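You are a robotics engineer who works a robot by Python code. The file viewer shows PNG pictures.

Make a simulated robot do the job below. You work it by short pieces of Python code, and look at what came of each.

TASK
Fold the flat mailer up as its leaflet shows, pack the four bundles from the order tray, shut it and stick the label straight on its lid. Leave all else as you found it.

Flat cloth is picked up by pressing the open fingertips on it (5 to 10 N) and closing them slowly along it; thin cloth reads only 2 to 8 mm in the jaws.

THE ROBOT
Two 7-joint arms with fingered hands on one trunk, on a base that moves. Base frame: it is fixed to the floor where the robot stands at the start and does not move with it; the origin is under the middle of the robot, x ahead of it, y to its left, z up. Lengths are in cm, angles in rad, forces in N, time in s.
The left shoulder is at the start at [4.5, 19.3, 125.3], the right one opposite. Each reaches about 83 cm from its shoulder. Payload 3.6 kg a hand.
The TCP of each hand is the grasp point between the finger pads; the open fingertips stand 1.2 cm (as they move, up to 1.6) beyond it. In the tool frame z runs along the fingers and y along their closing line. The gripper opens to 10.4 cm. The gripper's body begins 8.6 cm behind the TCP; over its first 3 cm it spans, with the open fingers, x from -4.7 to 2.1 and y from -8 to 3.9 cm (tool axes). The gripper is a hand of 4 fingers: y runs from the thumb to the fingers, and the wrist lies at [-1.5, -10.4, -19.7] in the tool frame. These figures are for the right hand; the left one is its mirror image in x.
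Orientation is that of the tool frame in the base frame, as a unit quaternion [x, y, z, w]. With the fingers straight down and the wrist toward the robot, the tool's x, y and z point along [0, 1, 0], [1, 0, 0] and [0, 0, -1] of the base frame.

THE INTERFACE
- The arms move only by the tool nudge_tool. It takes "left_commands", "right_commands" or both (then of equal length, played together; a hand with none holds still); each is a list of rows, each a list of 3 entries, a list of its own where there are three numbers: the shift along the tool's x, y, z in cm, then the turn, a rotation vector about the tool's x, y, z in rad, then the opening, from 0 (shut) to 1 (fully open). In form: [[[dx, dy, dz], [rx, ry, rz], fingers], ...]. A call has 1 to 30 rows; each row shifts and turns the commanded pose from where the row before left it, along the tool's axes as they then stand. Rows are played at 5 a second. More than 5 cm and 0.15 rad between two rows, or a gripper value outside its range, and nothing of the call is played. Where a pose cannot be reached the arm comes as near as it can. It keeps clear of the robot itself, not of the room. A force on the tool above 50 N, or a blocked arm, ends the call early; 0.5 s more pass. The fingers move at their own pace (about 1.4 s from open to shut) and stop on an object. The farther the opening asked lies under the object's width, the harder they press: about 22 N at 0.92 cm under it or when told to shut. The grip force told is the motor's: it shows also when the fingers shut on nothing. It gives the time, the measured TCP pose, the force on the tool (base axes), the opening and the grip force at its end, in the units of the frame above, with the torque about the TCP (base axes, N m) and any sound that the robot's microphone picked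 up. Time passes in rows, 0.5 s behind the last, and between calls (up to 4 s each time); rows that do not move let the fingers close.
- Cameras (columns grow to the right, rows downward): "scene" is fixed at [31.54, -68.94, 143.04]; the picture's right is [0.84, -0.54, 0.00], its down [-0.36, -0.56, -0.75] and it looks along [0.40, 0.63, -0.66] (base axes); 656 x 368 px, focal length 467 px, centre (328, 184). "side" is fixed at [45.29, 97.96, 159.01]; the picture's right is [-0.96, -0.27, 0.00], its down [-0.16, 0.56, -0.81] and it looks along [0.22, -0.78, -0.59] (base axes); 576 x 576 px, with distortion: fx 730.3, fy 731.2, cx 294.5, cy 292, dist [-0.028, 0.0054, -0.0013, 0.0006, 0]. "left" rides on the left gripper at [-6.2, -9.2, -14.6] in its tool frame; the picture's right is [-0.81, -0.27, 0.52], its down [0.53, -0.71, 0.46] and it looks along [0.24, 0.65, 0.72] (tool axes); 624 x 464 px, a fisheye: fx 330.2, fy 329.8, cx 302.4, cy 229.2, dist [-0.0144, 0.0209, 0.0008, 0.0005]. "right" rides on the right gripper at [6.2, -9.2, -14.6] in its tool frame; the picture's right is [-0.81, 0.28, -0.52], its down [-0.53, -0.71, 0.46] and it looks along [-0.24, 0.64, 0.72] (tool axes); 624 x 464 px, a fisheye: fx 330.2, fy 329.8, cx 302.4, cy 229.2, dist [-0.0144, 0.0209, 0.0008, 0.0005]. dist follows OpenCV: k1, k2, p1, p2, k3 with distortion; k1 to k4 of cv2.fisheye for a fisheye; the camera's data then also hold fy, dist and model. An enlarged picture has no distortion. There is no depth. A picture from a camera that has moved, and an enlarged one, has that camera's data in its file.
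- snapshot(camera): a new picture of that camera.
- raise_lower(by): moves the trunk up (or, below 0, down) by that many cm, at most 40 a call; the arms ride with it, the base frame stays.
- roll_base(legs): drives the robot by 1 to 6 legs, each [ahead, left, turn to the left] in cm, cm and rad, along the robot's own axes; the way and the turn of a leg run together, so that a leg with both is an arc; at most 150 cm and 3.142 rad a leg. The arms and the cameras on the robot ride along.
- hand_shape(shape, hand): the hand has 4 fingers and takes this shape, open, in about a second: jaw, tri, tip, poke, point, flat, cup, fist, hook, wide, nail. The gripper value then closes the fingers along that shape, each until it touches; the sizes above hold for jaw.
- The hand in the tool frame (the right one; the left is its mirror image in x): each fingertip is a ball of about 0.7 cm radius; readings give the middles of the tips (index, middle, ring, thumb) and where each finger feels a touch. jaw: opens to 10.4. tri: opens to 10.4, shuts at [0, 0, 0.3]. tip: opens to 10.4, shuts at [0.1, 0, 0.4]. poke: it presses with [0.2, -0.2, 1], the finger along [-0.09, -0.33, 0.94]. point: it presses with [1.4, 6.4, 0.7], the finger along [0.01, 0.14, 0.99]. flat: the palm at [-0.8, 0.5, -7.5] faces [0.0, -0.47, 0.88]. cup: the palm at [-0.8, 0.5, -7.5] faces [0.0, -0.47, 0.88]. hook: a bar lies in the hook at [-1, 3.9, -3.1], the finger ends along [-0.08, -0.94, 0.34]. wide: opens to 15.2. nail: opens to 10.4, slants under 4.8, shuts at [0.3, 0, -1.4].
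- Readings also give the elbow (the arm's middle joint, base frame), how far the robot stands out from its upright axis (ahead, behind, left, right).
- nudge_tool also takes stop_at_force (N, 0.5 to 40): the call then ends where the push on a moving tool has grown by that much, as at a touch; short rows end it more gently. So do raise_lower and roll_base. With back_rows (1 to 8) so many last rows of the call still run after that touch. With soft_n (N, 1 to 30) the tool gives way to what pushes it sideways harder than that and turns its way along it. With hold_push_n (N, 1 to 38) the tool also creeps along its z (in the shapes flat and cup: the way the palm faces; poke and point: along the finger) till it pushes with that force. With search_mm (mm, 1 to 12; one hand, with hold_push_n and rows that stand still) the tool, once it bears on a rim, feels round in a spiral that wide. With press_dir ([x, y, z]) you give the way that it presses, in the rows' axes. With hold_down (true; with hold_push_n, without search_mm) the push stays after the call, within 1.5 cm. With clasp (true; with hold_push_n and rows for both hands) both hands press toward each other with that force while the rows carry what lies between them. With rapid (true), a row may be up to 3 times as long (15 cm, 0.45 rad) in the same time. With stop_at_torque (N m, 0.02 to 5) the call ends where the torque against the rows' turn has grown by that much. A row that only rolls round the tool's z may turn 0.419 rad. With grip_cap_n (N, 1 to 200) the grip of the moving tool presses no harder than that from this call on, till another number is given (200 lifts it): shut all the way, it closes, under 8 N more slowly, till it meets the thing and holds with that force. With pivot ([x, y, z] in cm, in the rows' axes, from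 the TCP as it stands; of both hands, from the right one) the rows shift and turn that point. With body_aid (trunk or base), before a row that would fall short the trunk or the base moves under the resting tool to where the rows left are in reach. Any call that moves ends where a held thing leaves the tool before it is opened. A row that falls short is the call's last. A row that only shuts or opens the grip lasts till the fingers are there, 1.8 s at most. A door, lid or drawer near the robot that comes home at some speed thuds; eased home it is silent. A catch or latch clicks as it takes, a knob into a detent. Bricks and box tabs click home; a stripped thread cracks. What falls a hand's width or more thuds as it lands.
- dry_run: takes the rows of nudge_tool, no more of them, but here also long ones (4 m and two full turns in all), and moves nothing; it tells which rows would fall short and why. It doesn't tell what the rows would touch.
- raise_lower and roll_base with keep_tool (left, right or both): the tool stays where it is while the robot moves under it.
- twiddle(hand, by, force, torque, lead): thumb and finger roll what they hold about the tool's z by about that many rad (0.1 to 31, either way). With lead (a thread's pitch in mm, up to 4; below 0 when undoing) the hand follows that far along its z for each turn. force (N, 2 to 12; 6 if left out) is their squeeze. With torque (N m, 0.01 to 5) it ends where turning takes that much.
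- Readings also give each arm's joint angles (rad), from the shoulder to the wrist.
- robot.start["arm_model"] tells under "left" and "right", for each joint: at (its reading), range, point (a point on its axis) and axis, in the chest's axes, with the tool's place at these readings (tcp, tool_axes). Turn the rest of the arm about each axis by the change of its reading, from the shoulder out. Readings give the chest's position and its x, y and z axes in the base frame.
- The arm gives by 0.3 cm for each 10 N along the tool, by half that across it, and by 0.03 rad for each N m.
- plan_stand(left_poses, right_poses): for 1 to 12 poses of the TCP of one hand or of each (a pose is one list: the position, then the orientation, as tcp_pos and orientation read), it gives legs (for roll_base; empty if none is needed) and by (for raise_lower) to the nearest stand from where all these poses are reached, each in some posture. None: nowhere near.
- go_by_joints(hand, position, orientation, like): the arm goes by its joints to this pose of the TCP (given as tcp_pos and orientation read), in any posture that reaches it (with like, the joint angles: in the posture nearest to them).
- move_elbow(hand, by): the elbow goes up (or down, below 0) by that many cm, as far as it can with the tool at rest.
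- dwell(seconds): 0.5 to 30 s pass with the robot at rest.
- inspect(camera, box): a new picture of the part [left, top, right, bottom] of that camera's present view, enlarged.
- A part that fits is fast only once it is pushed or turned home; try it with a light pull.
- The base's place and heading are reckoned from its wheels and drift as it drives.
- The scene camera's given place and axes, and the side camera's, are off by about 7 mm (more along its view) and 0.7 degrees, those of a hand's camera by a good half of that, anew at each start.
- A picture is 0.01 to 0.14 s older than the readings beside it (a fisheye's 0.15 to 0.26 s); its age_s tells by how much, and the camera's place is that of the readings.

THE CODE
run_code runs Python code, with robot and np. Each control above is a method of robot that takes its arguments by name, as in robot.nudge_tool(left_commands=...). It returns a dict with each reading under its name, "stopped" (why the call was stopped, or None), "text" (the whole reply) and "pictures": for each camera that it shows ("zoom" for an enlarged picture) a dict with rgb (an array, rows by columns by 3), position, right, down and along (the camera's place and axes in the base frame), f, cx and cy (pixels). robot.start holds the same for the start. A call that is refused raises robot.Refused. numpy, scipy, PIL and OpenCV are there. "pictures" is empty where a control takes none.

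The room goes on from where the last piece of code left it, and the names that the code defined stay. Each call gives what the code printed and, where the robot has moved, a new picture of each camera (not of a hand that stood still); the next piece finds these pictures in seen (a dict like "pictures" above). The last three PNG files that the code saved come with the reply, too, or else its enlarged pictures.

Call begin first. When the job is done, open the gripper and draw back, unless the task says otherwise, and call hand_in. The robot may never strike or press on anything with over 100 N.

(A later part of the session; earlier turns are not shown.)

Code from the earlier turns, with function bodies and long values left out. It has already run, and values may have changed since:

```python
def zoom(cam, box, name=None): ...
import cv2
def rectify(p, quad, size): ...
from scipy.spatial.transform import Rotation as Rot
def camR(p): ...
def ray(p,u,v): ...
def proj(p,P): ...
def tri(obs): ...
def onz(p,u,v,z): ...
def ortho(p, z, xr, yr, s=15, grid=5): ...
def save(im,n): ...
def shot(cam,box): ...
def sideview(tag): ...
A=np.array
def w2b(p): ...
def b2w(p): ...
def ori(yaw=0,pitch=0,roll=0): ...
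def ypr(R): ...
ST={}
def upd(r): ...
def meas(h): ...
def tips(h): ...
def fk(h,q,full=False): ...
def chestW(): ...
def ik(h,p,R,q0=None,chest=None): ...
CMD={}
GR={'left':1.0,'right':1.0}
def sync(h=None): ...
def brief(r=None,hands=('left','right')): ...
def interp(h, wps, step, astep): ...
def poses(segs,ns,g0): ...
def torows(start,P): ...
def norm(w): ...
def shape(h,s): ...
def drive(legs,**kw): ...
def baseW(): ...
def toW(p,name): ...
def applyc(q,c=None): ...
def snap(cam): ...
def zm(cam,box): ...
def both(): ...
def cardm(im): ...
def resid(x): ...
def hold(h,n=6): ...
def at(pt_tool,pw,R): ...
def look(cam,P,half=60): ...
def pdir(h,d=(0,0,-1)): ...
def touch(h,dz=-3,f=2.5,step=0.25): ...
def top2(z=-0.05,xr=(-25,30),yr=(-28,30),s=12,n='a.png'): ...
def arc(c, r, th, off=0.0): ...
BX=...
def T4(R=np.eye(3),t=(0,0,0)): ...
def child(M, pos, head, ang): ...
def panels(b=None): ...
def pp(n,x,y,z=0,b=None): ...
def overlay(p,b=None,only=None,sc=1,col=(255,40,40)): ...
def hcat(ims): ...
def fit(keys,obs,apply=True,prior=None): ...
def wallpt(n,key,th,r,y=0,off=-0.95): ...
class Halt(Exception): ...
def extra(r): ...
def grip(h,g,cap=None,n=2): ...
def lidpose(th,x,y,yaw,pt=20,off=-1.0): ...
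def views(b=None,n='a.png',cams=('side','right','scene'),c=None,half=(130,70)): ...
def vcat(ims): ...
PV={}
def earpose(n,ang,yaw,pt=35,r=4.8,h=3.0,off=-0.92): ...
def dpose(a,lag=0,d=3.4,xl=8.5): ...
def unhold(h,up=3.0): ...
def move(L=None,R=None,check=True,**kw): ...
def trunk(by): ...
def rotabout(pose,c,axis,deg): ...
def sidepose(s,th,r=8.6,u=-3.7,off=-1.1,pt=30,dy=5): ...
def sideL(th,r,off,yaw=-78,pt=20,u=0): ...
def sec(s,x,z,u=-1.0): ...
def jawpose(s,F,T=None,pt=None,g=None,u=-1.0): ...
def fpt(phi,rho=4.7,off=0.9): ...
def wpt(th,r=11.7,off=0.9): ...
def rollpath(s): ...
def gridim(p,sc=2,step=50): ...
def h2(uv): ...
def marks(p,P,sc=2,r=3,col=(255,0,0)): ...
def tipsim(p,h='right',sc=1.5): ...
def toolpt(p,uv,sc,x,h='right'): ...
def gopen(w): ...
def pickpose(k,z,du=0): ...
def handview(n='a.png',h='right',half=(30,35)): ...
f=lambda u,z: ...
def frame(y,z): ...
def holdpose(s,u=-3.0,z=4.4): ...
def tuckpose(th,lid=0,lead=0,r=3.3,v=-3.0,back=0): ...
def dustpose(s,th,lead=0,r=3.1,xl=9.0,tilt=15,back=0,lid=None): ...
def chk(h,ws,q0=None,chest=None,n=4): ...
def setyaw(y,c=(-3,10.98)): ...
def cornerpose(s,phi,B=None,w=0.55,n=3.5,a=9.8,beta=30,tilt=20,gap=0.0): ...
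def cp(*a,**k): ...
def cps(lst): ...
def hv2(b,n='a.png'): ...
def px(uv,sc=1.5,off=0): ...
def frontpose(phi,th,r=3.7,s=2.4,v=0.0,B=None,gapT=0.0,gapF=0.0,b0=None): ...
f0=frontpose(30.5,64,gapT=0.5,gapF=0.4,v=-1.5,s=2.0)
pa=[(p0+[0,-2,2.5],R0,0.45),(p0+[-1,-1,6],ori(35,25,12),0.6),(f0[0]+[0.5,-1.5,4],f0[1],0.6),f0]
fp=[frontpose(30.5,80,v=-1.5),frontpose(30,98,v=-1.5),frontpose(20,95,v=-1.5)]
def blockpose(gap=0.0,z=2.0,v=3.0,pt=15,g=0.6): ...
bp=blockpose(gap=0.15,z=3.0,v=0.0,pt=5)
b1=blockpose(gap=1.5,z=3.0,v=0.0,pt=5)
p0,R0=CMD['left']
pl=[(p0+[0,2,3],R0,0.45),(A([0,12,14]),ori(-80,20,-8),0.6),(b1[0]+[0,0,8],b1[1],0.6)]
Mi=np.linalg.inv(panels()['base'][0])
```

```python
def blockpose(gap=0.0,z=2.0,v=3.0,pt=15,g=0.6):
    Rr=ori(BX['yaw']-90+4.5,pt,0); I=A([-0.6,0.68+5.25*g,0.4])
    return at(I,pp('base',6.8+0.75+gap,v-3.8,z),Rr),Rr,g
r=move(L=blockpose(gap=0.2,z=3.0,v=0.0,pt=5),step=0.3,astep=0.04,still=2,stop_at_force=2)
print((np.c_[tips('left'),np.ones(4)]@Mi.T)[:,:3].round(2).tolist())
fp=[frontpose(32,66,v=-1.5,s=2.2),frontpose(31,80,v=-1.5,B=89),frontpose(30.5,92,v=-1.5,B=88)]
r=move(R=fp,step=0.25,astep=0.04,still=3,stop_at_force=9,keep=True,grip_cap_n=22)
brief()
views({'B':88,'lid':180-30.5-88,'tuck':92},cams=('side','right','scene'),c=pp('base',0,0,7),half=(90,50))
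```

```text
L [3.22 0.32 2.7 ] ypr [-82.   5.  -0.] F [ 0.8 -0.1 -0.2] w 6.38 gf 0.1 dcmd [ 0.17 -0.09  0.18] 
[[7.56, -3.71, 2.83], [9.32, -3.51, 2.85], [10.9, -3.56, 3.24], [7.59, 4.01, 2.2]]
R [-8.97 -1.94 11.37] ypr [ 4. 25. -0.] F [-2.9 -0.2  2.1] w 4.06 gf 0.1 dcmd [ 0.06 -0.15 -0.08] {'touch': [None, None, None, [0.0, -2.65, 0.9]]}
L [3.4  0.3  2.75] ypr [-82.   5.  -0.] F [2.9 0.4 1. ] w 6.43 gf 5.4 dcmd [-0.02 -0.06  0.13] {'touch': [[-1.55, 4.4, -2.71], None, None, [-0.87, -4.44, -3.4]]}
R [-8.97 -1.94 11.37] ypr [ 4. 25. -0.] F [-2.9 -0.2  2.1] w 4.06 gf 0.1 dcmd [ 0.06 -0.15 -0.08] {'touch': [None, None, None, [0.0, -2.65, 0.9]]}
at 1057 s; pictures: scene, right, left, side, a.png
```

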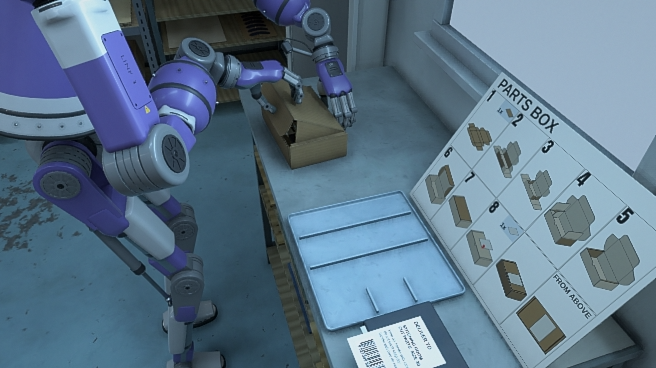

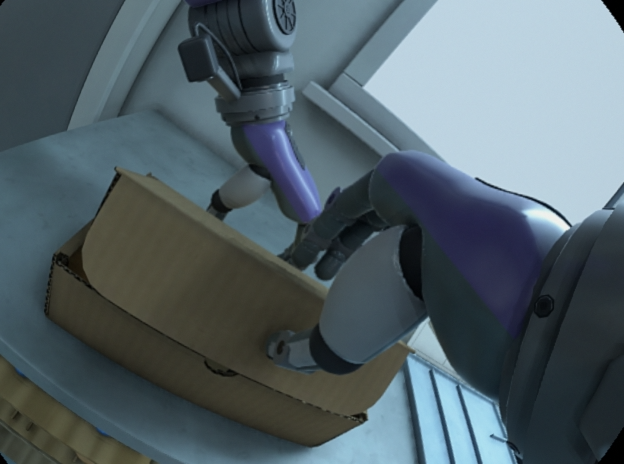

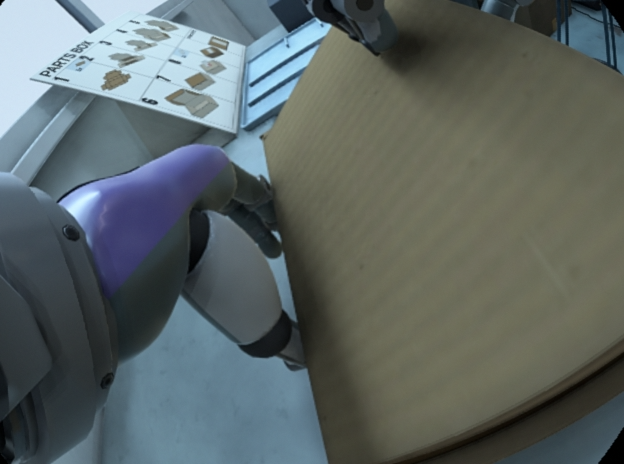

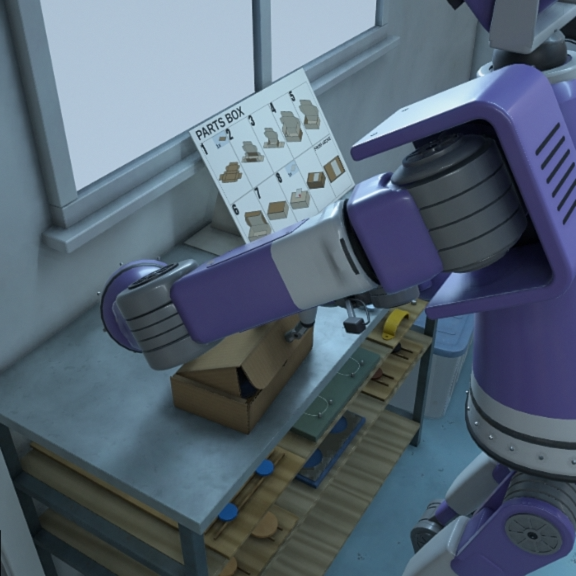

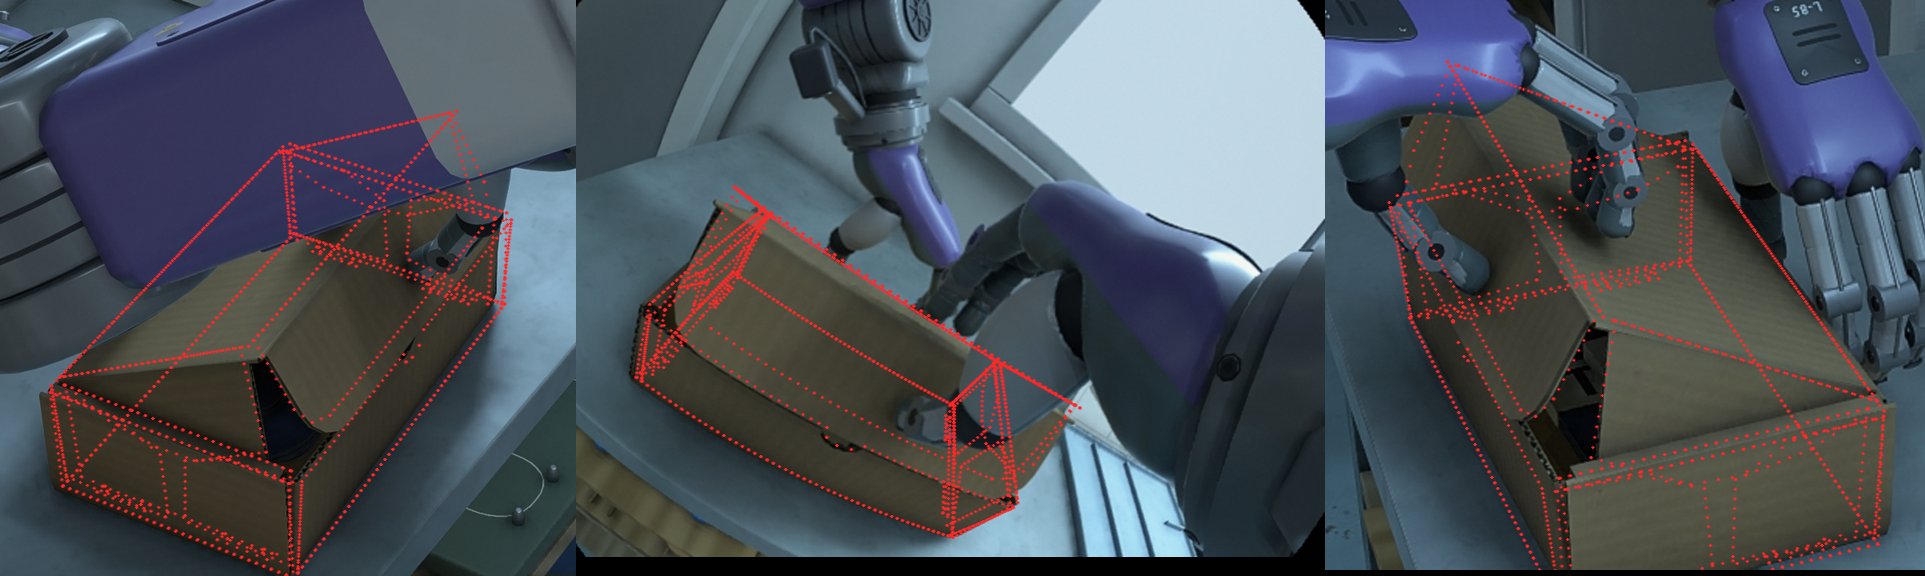

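```python
def corners(n='a.png',b='none'):
    p1=look('side',pp('base',-6,9,7),32); p2=look('scene',pp('base',-6,-9,7),20); pr=snap('right'); u,v=proj(pr,pp('base',-7,8,6.5))[0]
    p3=zm('right',[max(0,u-60),v-60,max(0,u-60)+120,v+60]); PV.update(c1=p1,c2=p2,c3=p3)
    f=lambda p,sc: overlay(p,b,sc=sc) if b!='none' else cv2.resize(p['rgb'],None,fx=sc,fy=sc,interpolation=cv2.INTER_CUBIC)
    save(hcat([f(p1,1.08),f(p2,1.7)[:,230:880],f(p3,1.0)]),n)
corners()
```

```text
at 1057 s; pictures: a.png
```

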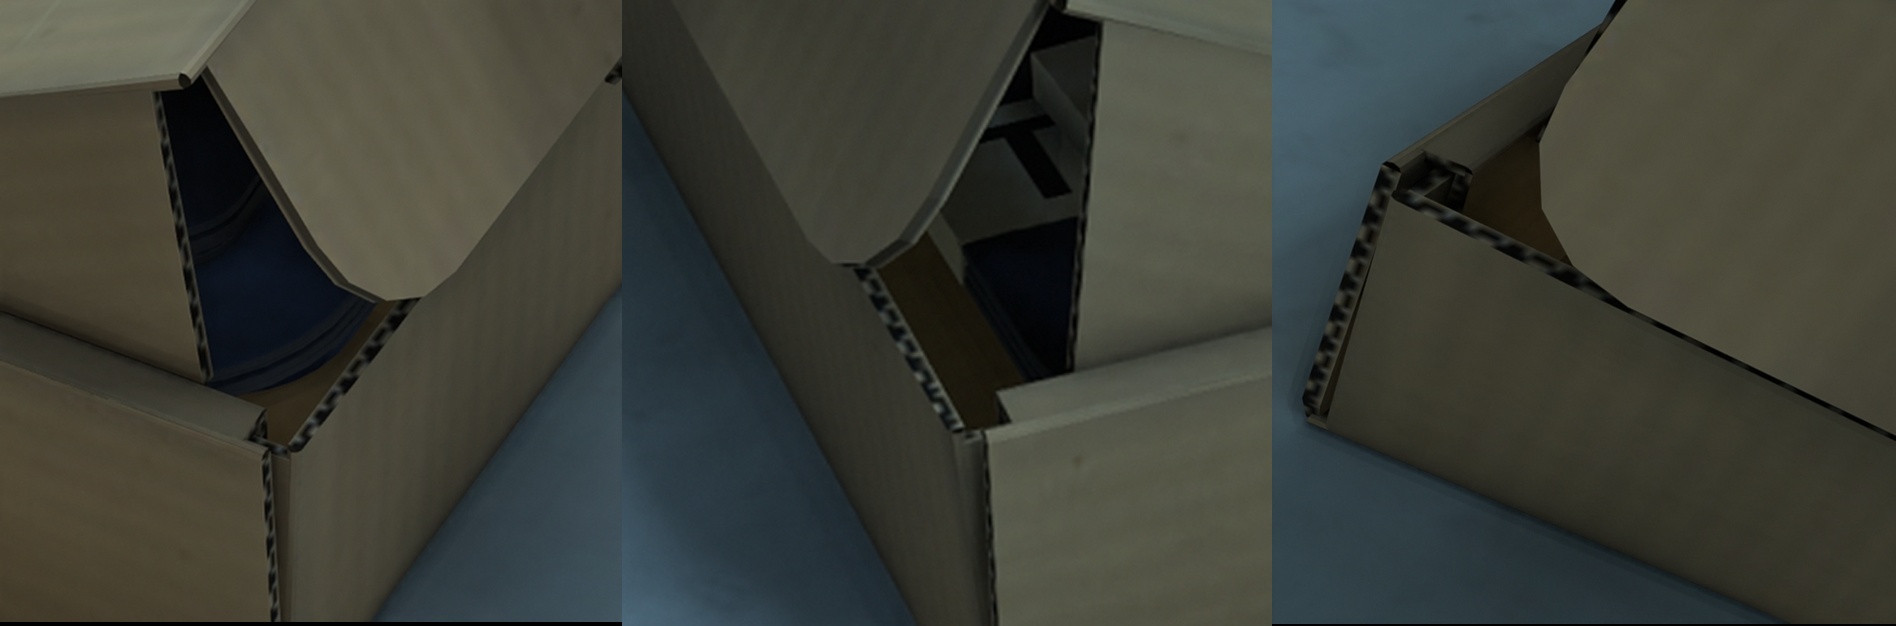

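```python
c1,c2,c3=PV['c1'],PV['c2'],PV['c3']
Mi=np.linalg.inv(panels()['base'][0]); loc=lambda X:(Mi@[*X,1])[:3].round(2)
X,e=tri([(c1,*px((457,271),1.08)),(c3,*px((1629,307),1.0,1272))]); print('flap corner outer',loc(X),e.round(2))
X,e=tri([(c1,*px((293,453),1.08)),(c3,*px((1394,199),1.0,1272))]); print('wall corner outer',loc(X),e.round(2))
X,e=tri([(c1,*px((185,80),1.08)),(PV['right'],*px((716,203),1.2,576))]); print('crease',loc(X),e.round(2))
print([loc(t) for t in tips('right')])
```

```text
flap corner outer [-7.95  7.63  7.34] [0.19 0.19]
wall corner outer [-7.1  11.2   6.16] [0.22 0.22]
crease [-4.9  10.38 12.21] [0.13 0.13]
[array([-1.81, -0.75, 12.31]), array([-1.65, -2.46, 12.42]), array([-1.77, -4.17, 12.75]), array([-6.95, -1.37,  9.9 ])]
at 1057 s; pictures: none, as the robot has not moved
```

```python
Mb=panels()['base'][0]; eu,ev=Mb[:3,0],Mb[:3,1]
def thumbmove(du,dz,dpitch=0,g=None):
    p,Rm=CMD['right']; g0=GR['right']; g=g0 if g is None else g
    T=p+Rm@A([0,-(0.7+5.25*g0),0.35])+eu*du+[0,0,dz]; R2=Rot.from_rotvec(-ev*np.radians(dpitch)).as_matrix()@Rm
    return at((0,-(0.7+5.25*g),0.35),T,R2),R2,g
r=move(R=thumbmove(0.9,-0.12,6),step=0.15,astep=0.02,still=3,stop_at_force=8,keep=True)
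brief(); print([loc(t) for t in tips('right')])
corners()
```

```text
R [-8.45 -1.94 11.56] ypr [ 4. 31. -0.] F [-4.7 -0.6  1.6] w 4.13 gf 0.1 dcmd [ 0.27 -0.1  -0.15] {'touch': [None, None, None, [-0.04, -2.44, 0.67]]}
L [3.42 0.3  2.74] ypr [-82.   5.  -0.] F [4.  0.  0.1] w 6.01 gf 0.4 dcmd [-0.04 -0.07  0.14] {'touch': [[-1.45, 4.27, -2.6], None, None, [-0.87, -4.39, -3.52]]}
R [-8.45 -1.94 11.56] ypr [ 4. 31. -0.] F [-4.7 -0.6  1.6] w 4.13 gf 0.1 dcmd [ 0.27 -0.1  -0.15] {'touch': [None, None, None, [-0.04, -2.44, 0.67]]}
[array([-1.39, -0.78, 12.78]), array([-1.25, -2.49, 12.9 ]), array([-1.4 , -4.21, 13.22]), array([-6.18, -1.35,  9.96])]
at 1059 s; pictures: scene, right, left, side, a.png
```

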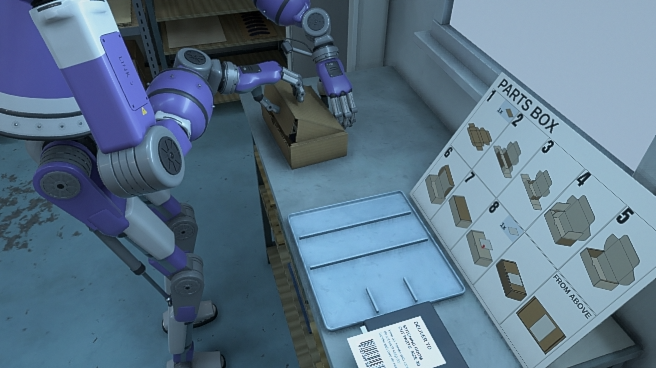

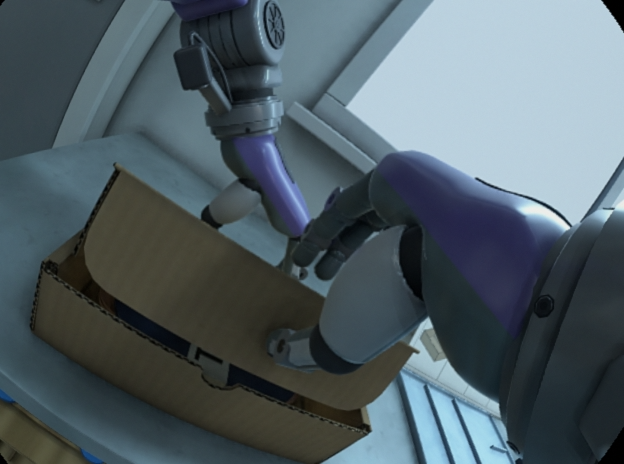

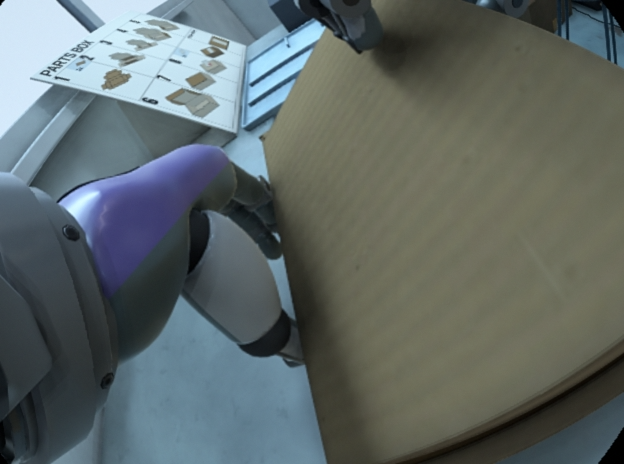

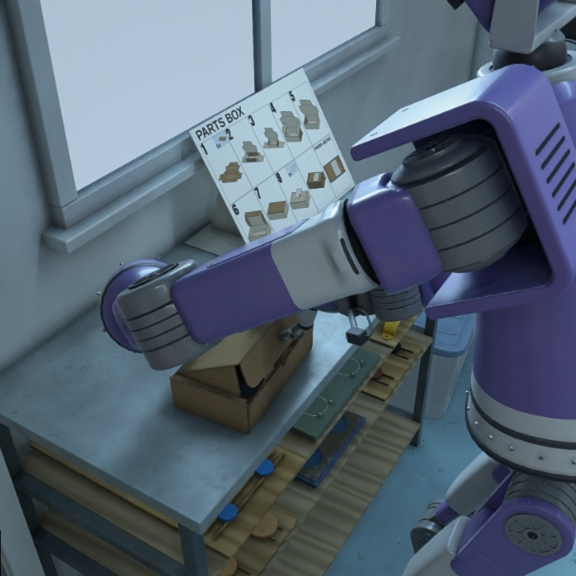

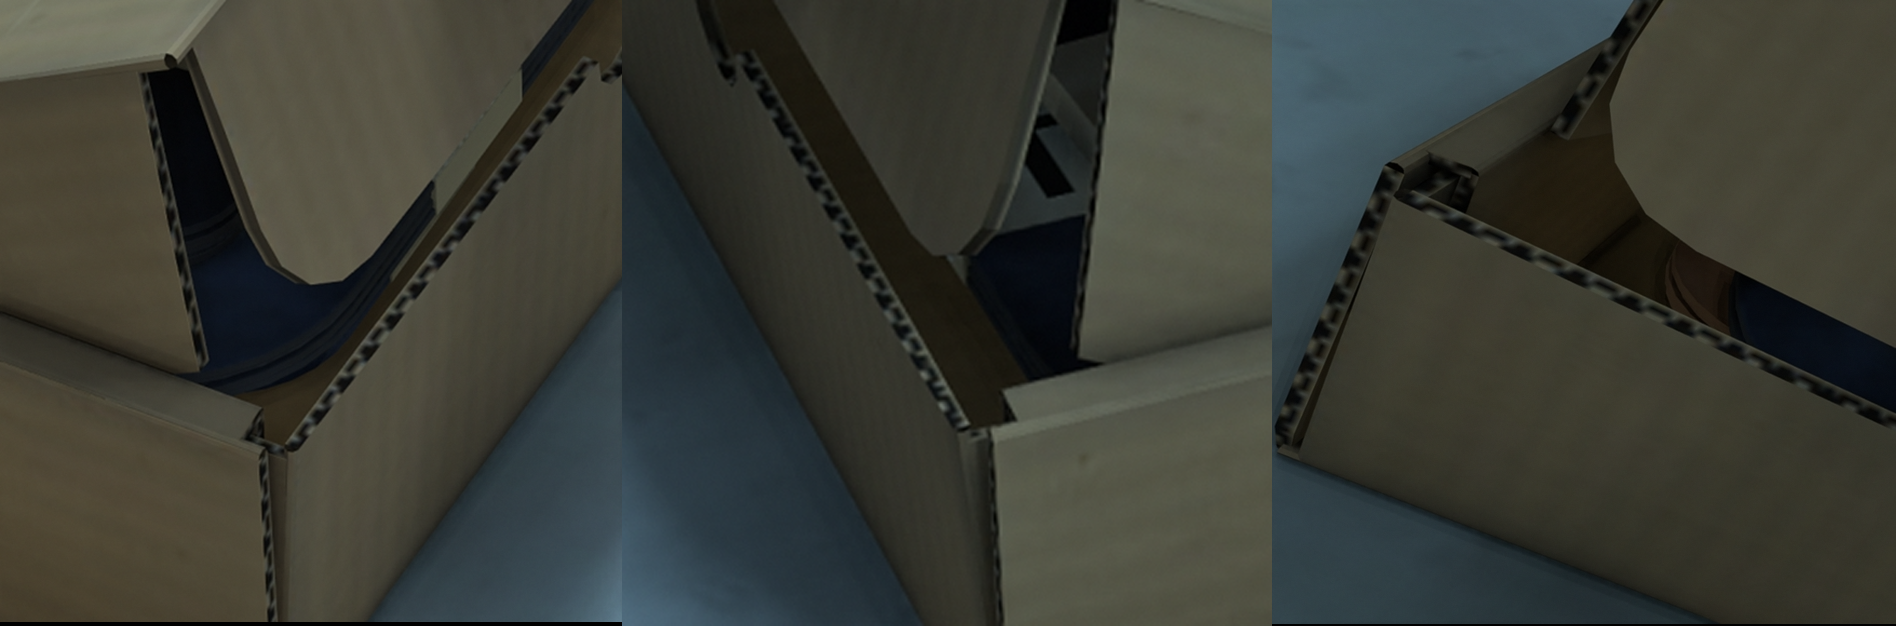

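```python
c1,c2,c3=PV['c1'],PV['c2'],PV['c3']
X,e=tri([(c1,*px((344,281),1.08)),(c3,*px((1700,252),1.0,1272))]); print('flap corner outer',loc(X),e.round(2))
X,e=tri([(c1,*px((290,452),1.08)),(c3,*px((1396,199),1.0,1272))]); print('wall corner outer',loc(X),e.round(2))
pr=snap('right'); X,e=tri([(c1,*px((171,61),1.08)),(pr,116,166)]); print('crease',loc(X),e.round(2))
```

```text
flap corner outer [-5.85  7.68  6.33] [0.11 0.11]
wall corner outer [-6.98 11.12  6.06] [0.22 0.22]
crease [-4.6  10.29 12.39] [0.12 0.12]
at 1059 s; pictures: none, as the robot has not moved
```

```python
r=move(R=[thumbmove(-0.3,-0.8,-4),thumbmove(-0.8,-2.05,-9)],step=0.2,astep=0.03,still=3,stop_at_force=7,keep=True)
brief(); print([loc(t) for t in tips('right')])
corners()
```

```text
R [-8.62 -2.03  9.29] ypr [ 3. 22. -0.] F [-1.6 -0.2  3.9] w 4.13 gf 0.0 dcmd [-0.11 -0.05 -0.3 ] {'touch': [None, [-1.37, 2.71, 1.15], None, [0.04, -2.44, 0.73]]}
L [3.39 0.29 2.72] ypr [-82.   5.  -0.] F [3.4 0.4 0.3] w 6.04 gf 0.6 dcmd [-0.01 -0.06  0.16] {'touch': [[-1.49, 4.39, -2.64], None, None, [-0.91, -4.46, -3.49]]}
R [-8.62 -2.03  9.29] ypr [ 3. 22. -0.] F [-1.6 -0.2  3.9] w 4.13 gf 0.0 dcmd [-0.11 -0.05 -0.3 ] {'touch': [None, [-1.37, 2.71, 1.15], None, [0.04, -2.44, 0.73]]}
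[array([-1.44, -0.88, 10.12]), array([-1.26, -2.48, 10.16]), array([-1.39, -4.31, 10.54]), array([-6.6 , -1.42,  8.05])]
at 1062 s; pictures: scene, right, side, a.png
```

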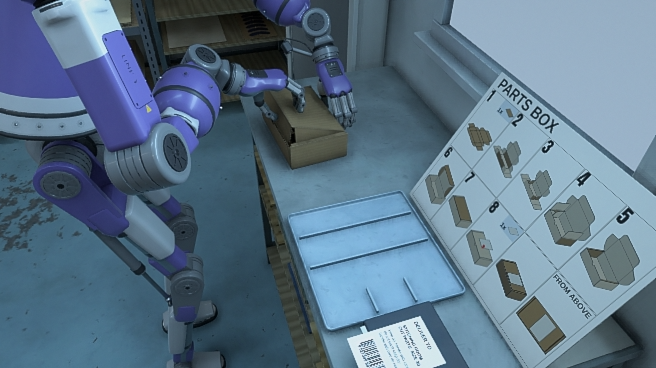

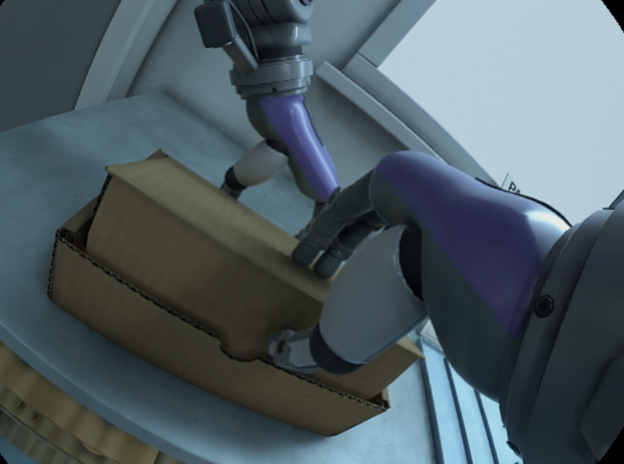

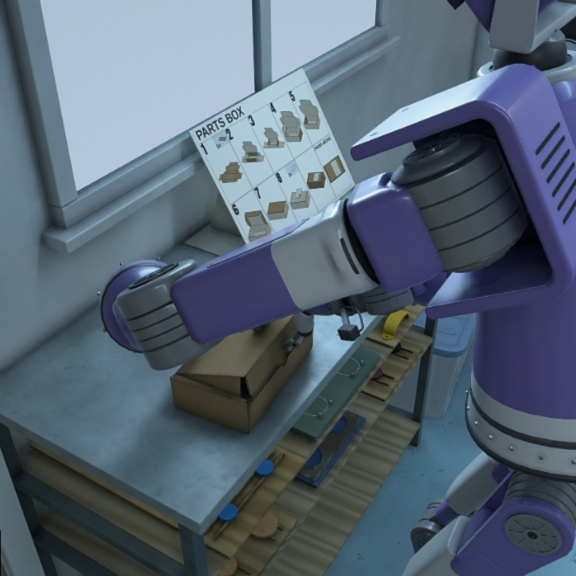

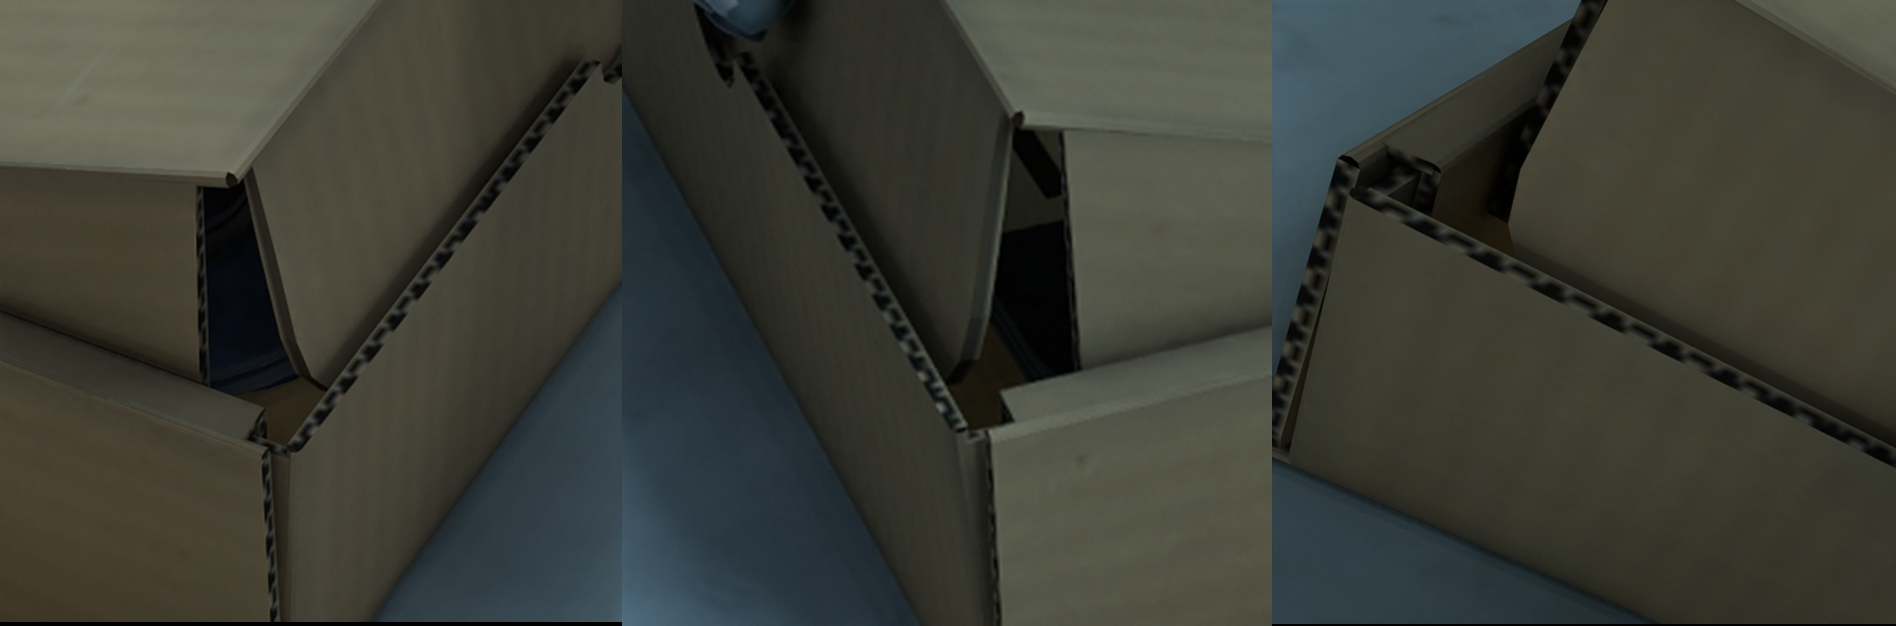

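```python
def fingerpose(ul,z,pt=20,g=0.6,v=-1.4):
    Rr=ori(BX['yaw'],pt,0); return at((0,0.7+5.25*g,0.4),pp('base',ul,v,z),Rr),Rr,g
z0=loc(tips('right')[1])[2]
r=move(R=[fingerpose(-1.4,z0-0.1,21,0.45),fingerpose(-1.45,z0-0.15,20,0.6)],step=0.2,astep=0.03,still=2,stop_at_force=7,keep=True)
print([loc(t) for t in tips('right')]); brief()
r=move(R=[fingerpose(-1.7,8.8),fingerpose(-1.9,7.7)],step=0.25,still=2,stop_at_force=9,keep=True)
print([loc(t) for t in tips('right')]); brief()
corners()
```

```text
R [-9.81 -1.83  8.92] ypr [ 3. 20. -0.] F [ 0.2 -0.2  0.3] w 6.1 gf 0.1 dcmd [ 0.06 -0.21 -0.03] 
[array([-1.53, -0.52, 10.  ]), array([-1.47, -2.29, 10.13]), array([-1.63, -3.98, 10.28]), array([-8.79, -1.23,  7.44])]
L [3.42 0.34 2.68] ypr [-82.   5.  -0.] F [ 0.5 -0.2 -0.1] w 6.11 gf 0.2 dcmd [-0.04 -0.11  0.2 ] 
R [-9.81 -1.83  8.92] ypr [ 3. 20. -0.] F [ 0.2 -0.2  0.3] w 6.1 gf 0.1 dcmd [ 0.06 -0.21 -0.03] 
R [-10.16  -1.93   6.83] ypr [ 3. 20. -0.] F [0.3 0.4 3.3] w 6.22 gf 0.0 dcmd [-0.04 -0.13 -0.25] {'touch': [None, [-1.12, 3.82, 1.19], None, None]}
[array([-1.89, -0.6 ,  7.92]), array([-1.98, -2.42,  8.  ]), array([-1.97, -4.06,  8.19]), array([-9.19, -1.22,  5.4 ])]
L [3.41 0.35 2.68] ypr [-82.   5.  -0.] F [ 0.4 -0.1 -0. ] w 6.11 gf 1.5 dcmd [-0.02 -0.12  0.2 ] 
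R [-10.16  -1.93   6.83] ypr [ 3. 20. -0.] F [0.3 0.4 3.3] w 6.22 gf 0.0 dcmd [-0.04 -0.13 -0.25] {'touch': [None, [-1.12, 3.82, 1.19], None, None]}
at 1067 s; pictures: scene, right, side, a.png
```

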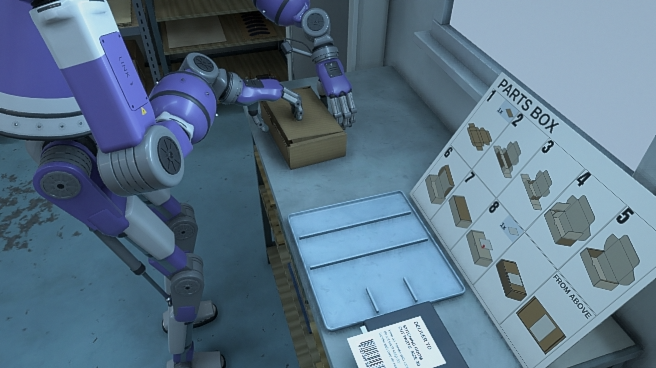

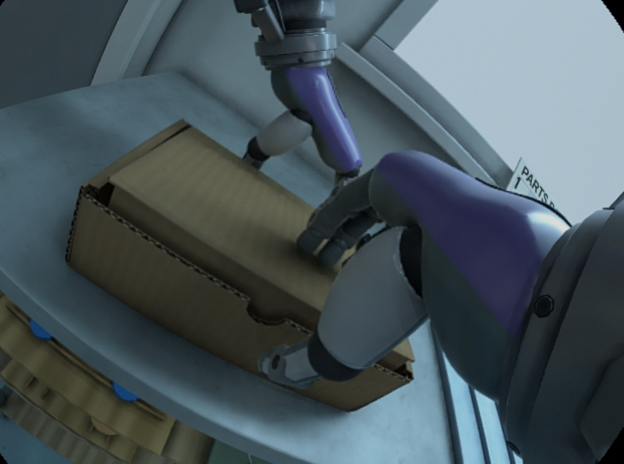

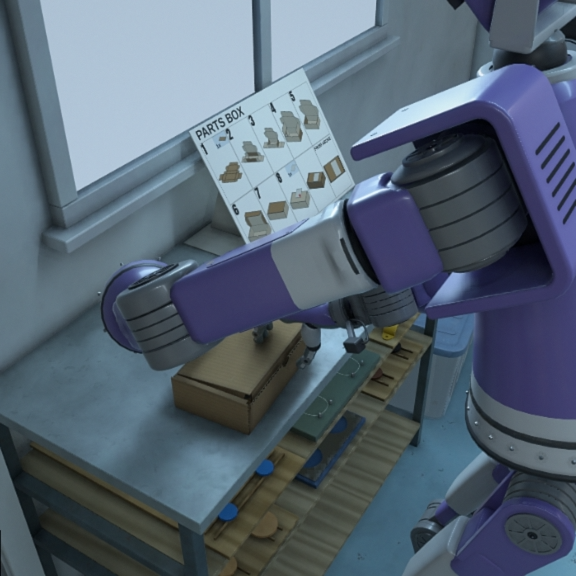

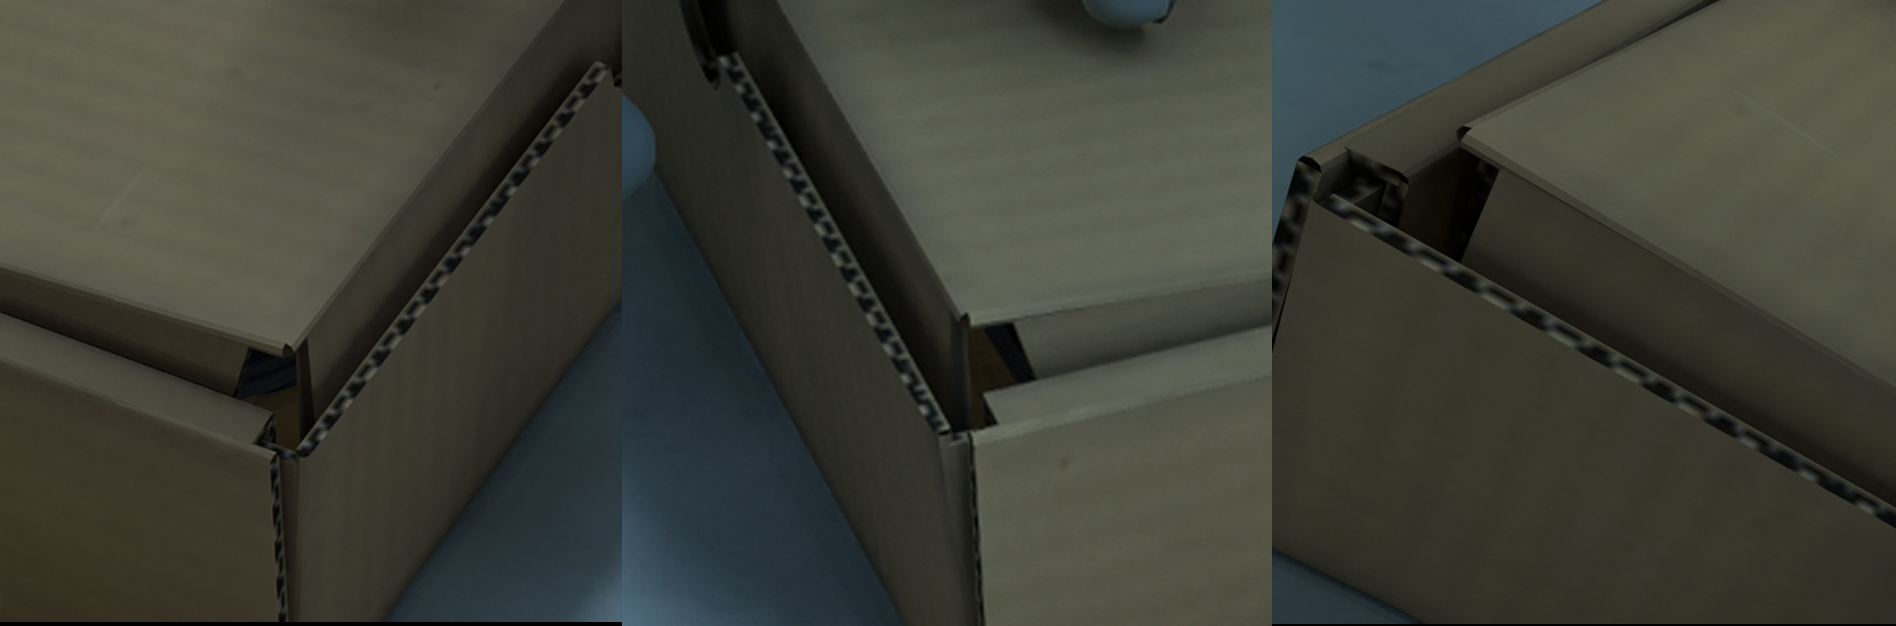

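```python
r=move(R=fingerpose(-1.95,6.3),step=0.15,still=3,stop_at_force=6,keep=True)
print([loc(t) for t in tips('right')]); brief()
corners()
```

```text
>> stopped in row 10 (right hand): the force on the tool changed by as much as was asked; the commanded pose now lies on the row's line, as far along as the tool got
STOPPED: stopped in row 10 (right hand): the force on the tool changed by as much as was asked; the commanded pose now lies on the row's line, as far along as the tool got
R [-10.21  -2.13   5.85] ypr [ 3. 21. -0.] F [-0.4  0.3  2.6] w 6.22 gf 0.0 dcmd [0. 0. 0.] {'touch': [None, [-0.96, 3.78, 1.18], None, None]}
[array([-1.95, -0.8 ,  6.96]), array([-2.05, -2.62,  7.04]), array([-2.04, -4.26,  7.23]), array([-9.24, -1.41,  4.4 ])]
STOPPED: stopped in row 10 (right hand): the force on the tool changed by as much as was asked; the commanded pose now lies on the row's line, as far along as the tool got
L [3.39 0.33 2.67] ypr [-82.   5.  -0.] F [0.5 0.1 0.5] w 6.11 gf 0.1 dcmd [-0.01 -0.09  0.21] 
R [-10.21  -2.13   5.85] ypr [ 3. 21. -0.] F [-0.4  0.3  2.6] w 6.22 gf 0.0 dcmd [0. 0. 0.] {'touch': [None, [-0.96, 3.78, 1.18], None, None]}
at 1069 s; pictures: scene, right, side, a.png
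```

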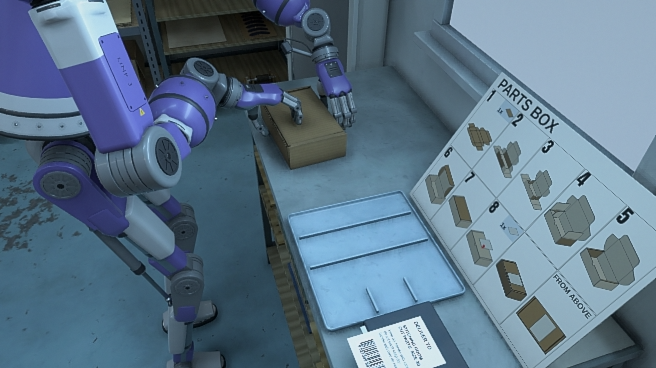

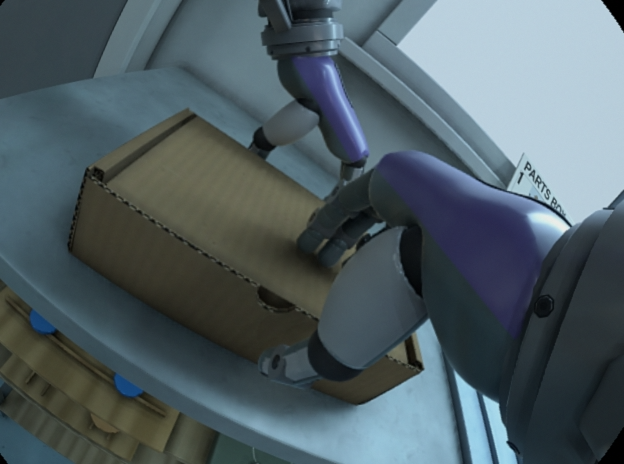

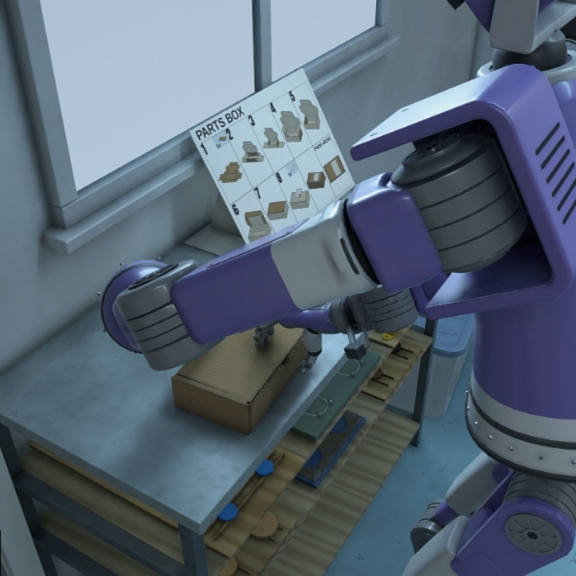

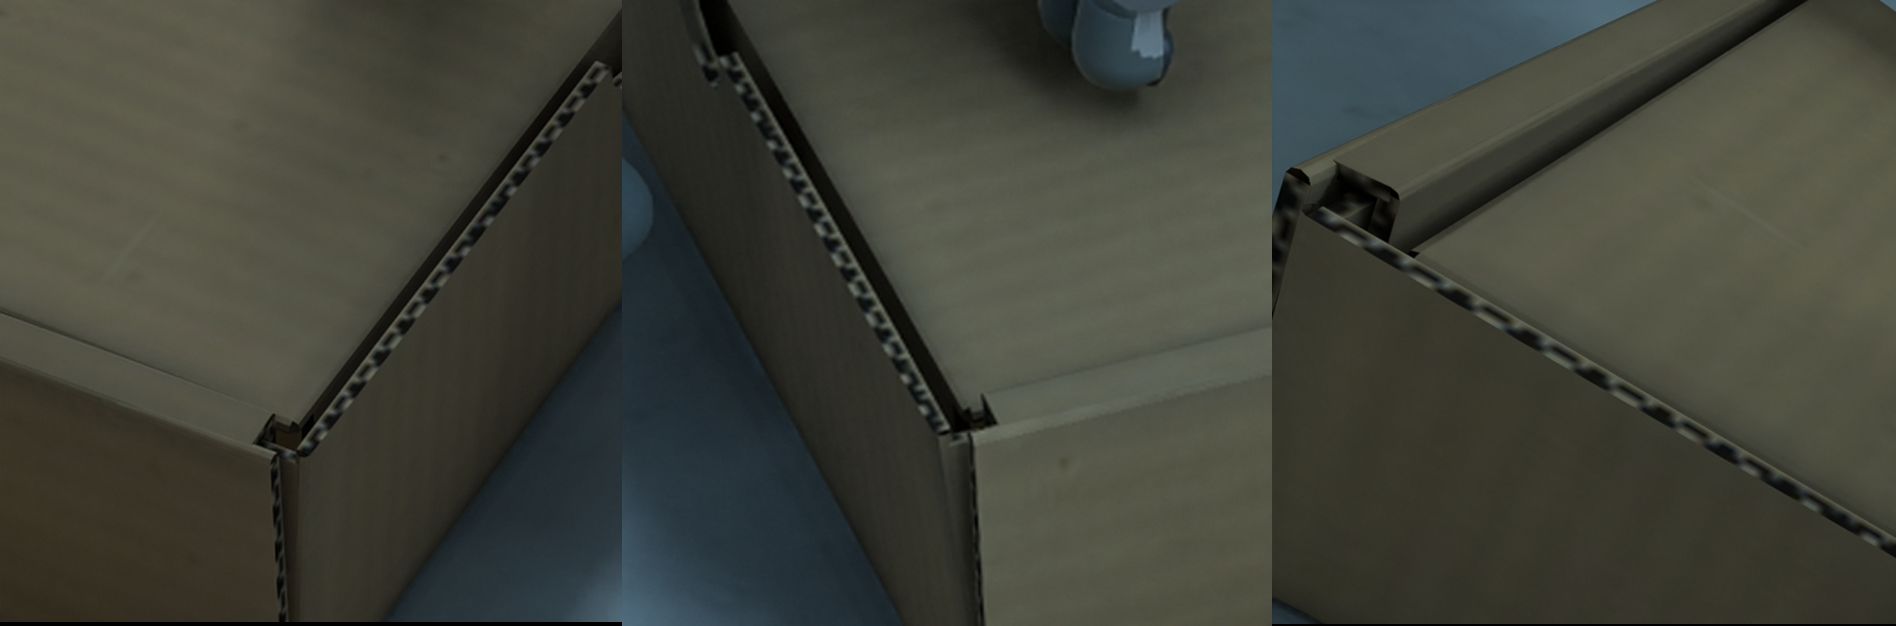

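```python
b1=blockpose(gap=2.0,z=3.0,v=0.0,pt=5)
move(L=[b1,(b1[0]+[0,1,9],b1[1],0.6),(A([-2,22,15]),ori(-70,20,0),0.6)],step=1.2,still=1)
upd(robot.dwell(seconds=8)); brief()
sync('right'); move(R=(CMD['right'][0]+[-0.3,0,3],None),step=0.3,still=2,keep=True)
move(R=(CMD['right'][0]+[0,0,2],None),step=1,still=1)
corners('a.png')
upd(robot.dwell(seconds=20))
corners('b.png')
```

```text
L [-2.   22.06 15.15] ypr [-70.  20.   0.] F [0.2 0.1 0.2] w 6.18 gf 0.0 dcmd [ 0.   -0.06 -0.15] 
L [-1.98 22.02 15.13] ypr [-70.  20.   0.] F [0.  0.  0.1] w 6.18 gf 0.0 dcmd [-0.02 -0.02 -0.13] 
R [-10.29  -2.     5.79] ypr [ 3. 20. -0.] F [-0.7 -0.1  2.4] w 6.26 gf 0.0 dcmd [ 0.08 -0.13  0.06] {'touch': [None, [-1.0, 3.75, 1.2], None, None]}
R [-10.58  -2.13   8.77] ypr [ 3. 20.  0.] F [0.4 0.1 0.2] w 6.26 gf 0.1 dcmd [-0.    0.13  0.02] 
R [-10.59  -2.07  10.88] ypr [ 3. 20.  0.] F [-0.5 -0.1 -0.7] w 6.26 gf 0.0 dcmd [ 0.    0.07 -0.09]
at 1107 s; pictures: scene, right, left, side, a.png, b.png
```

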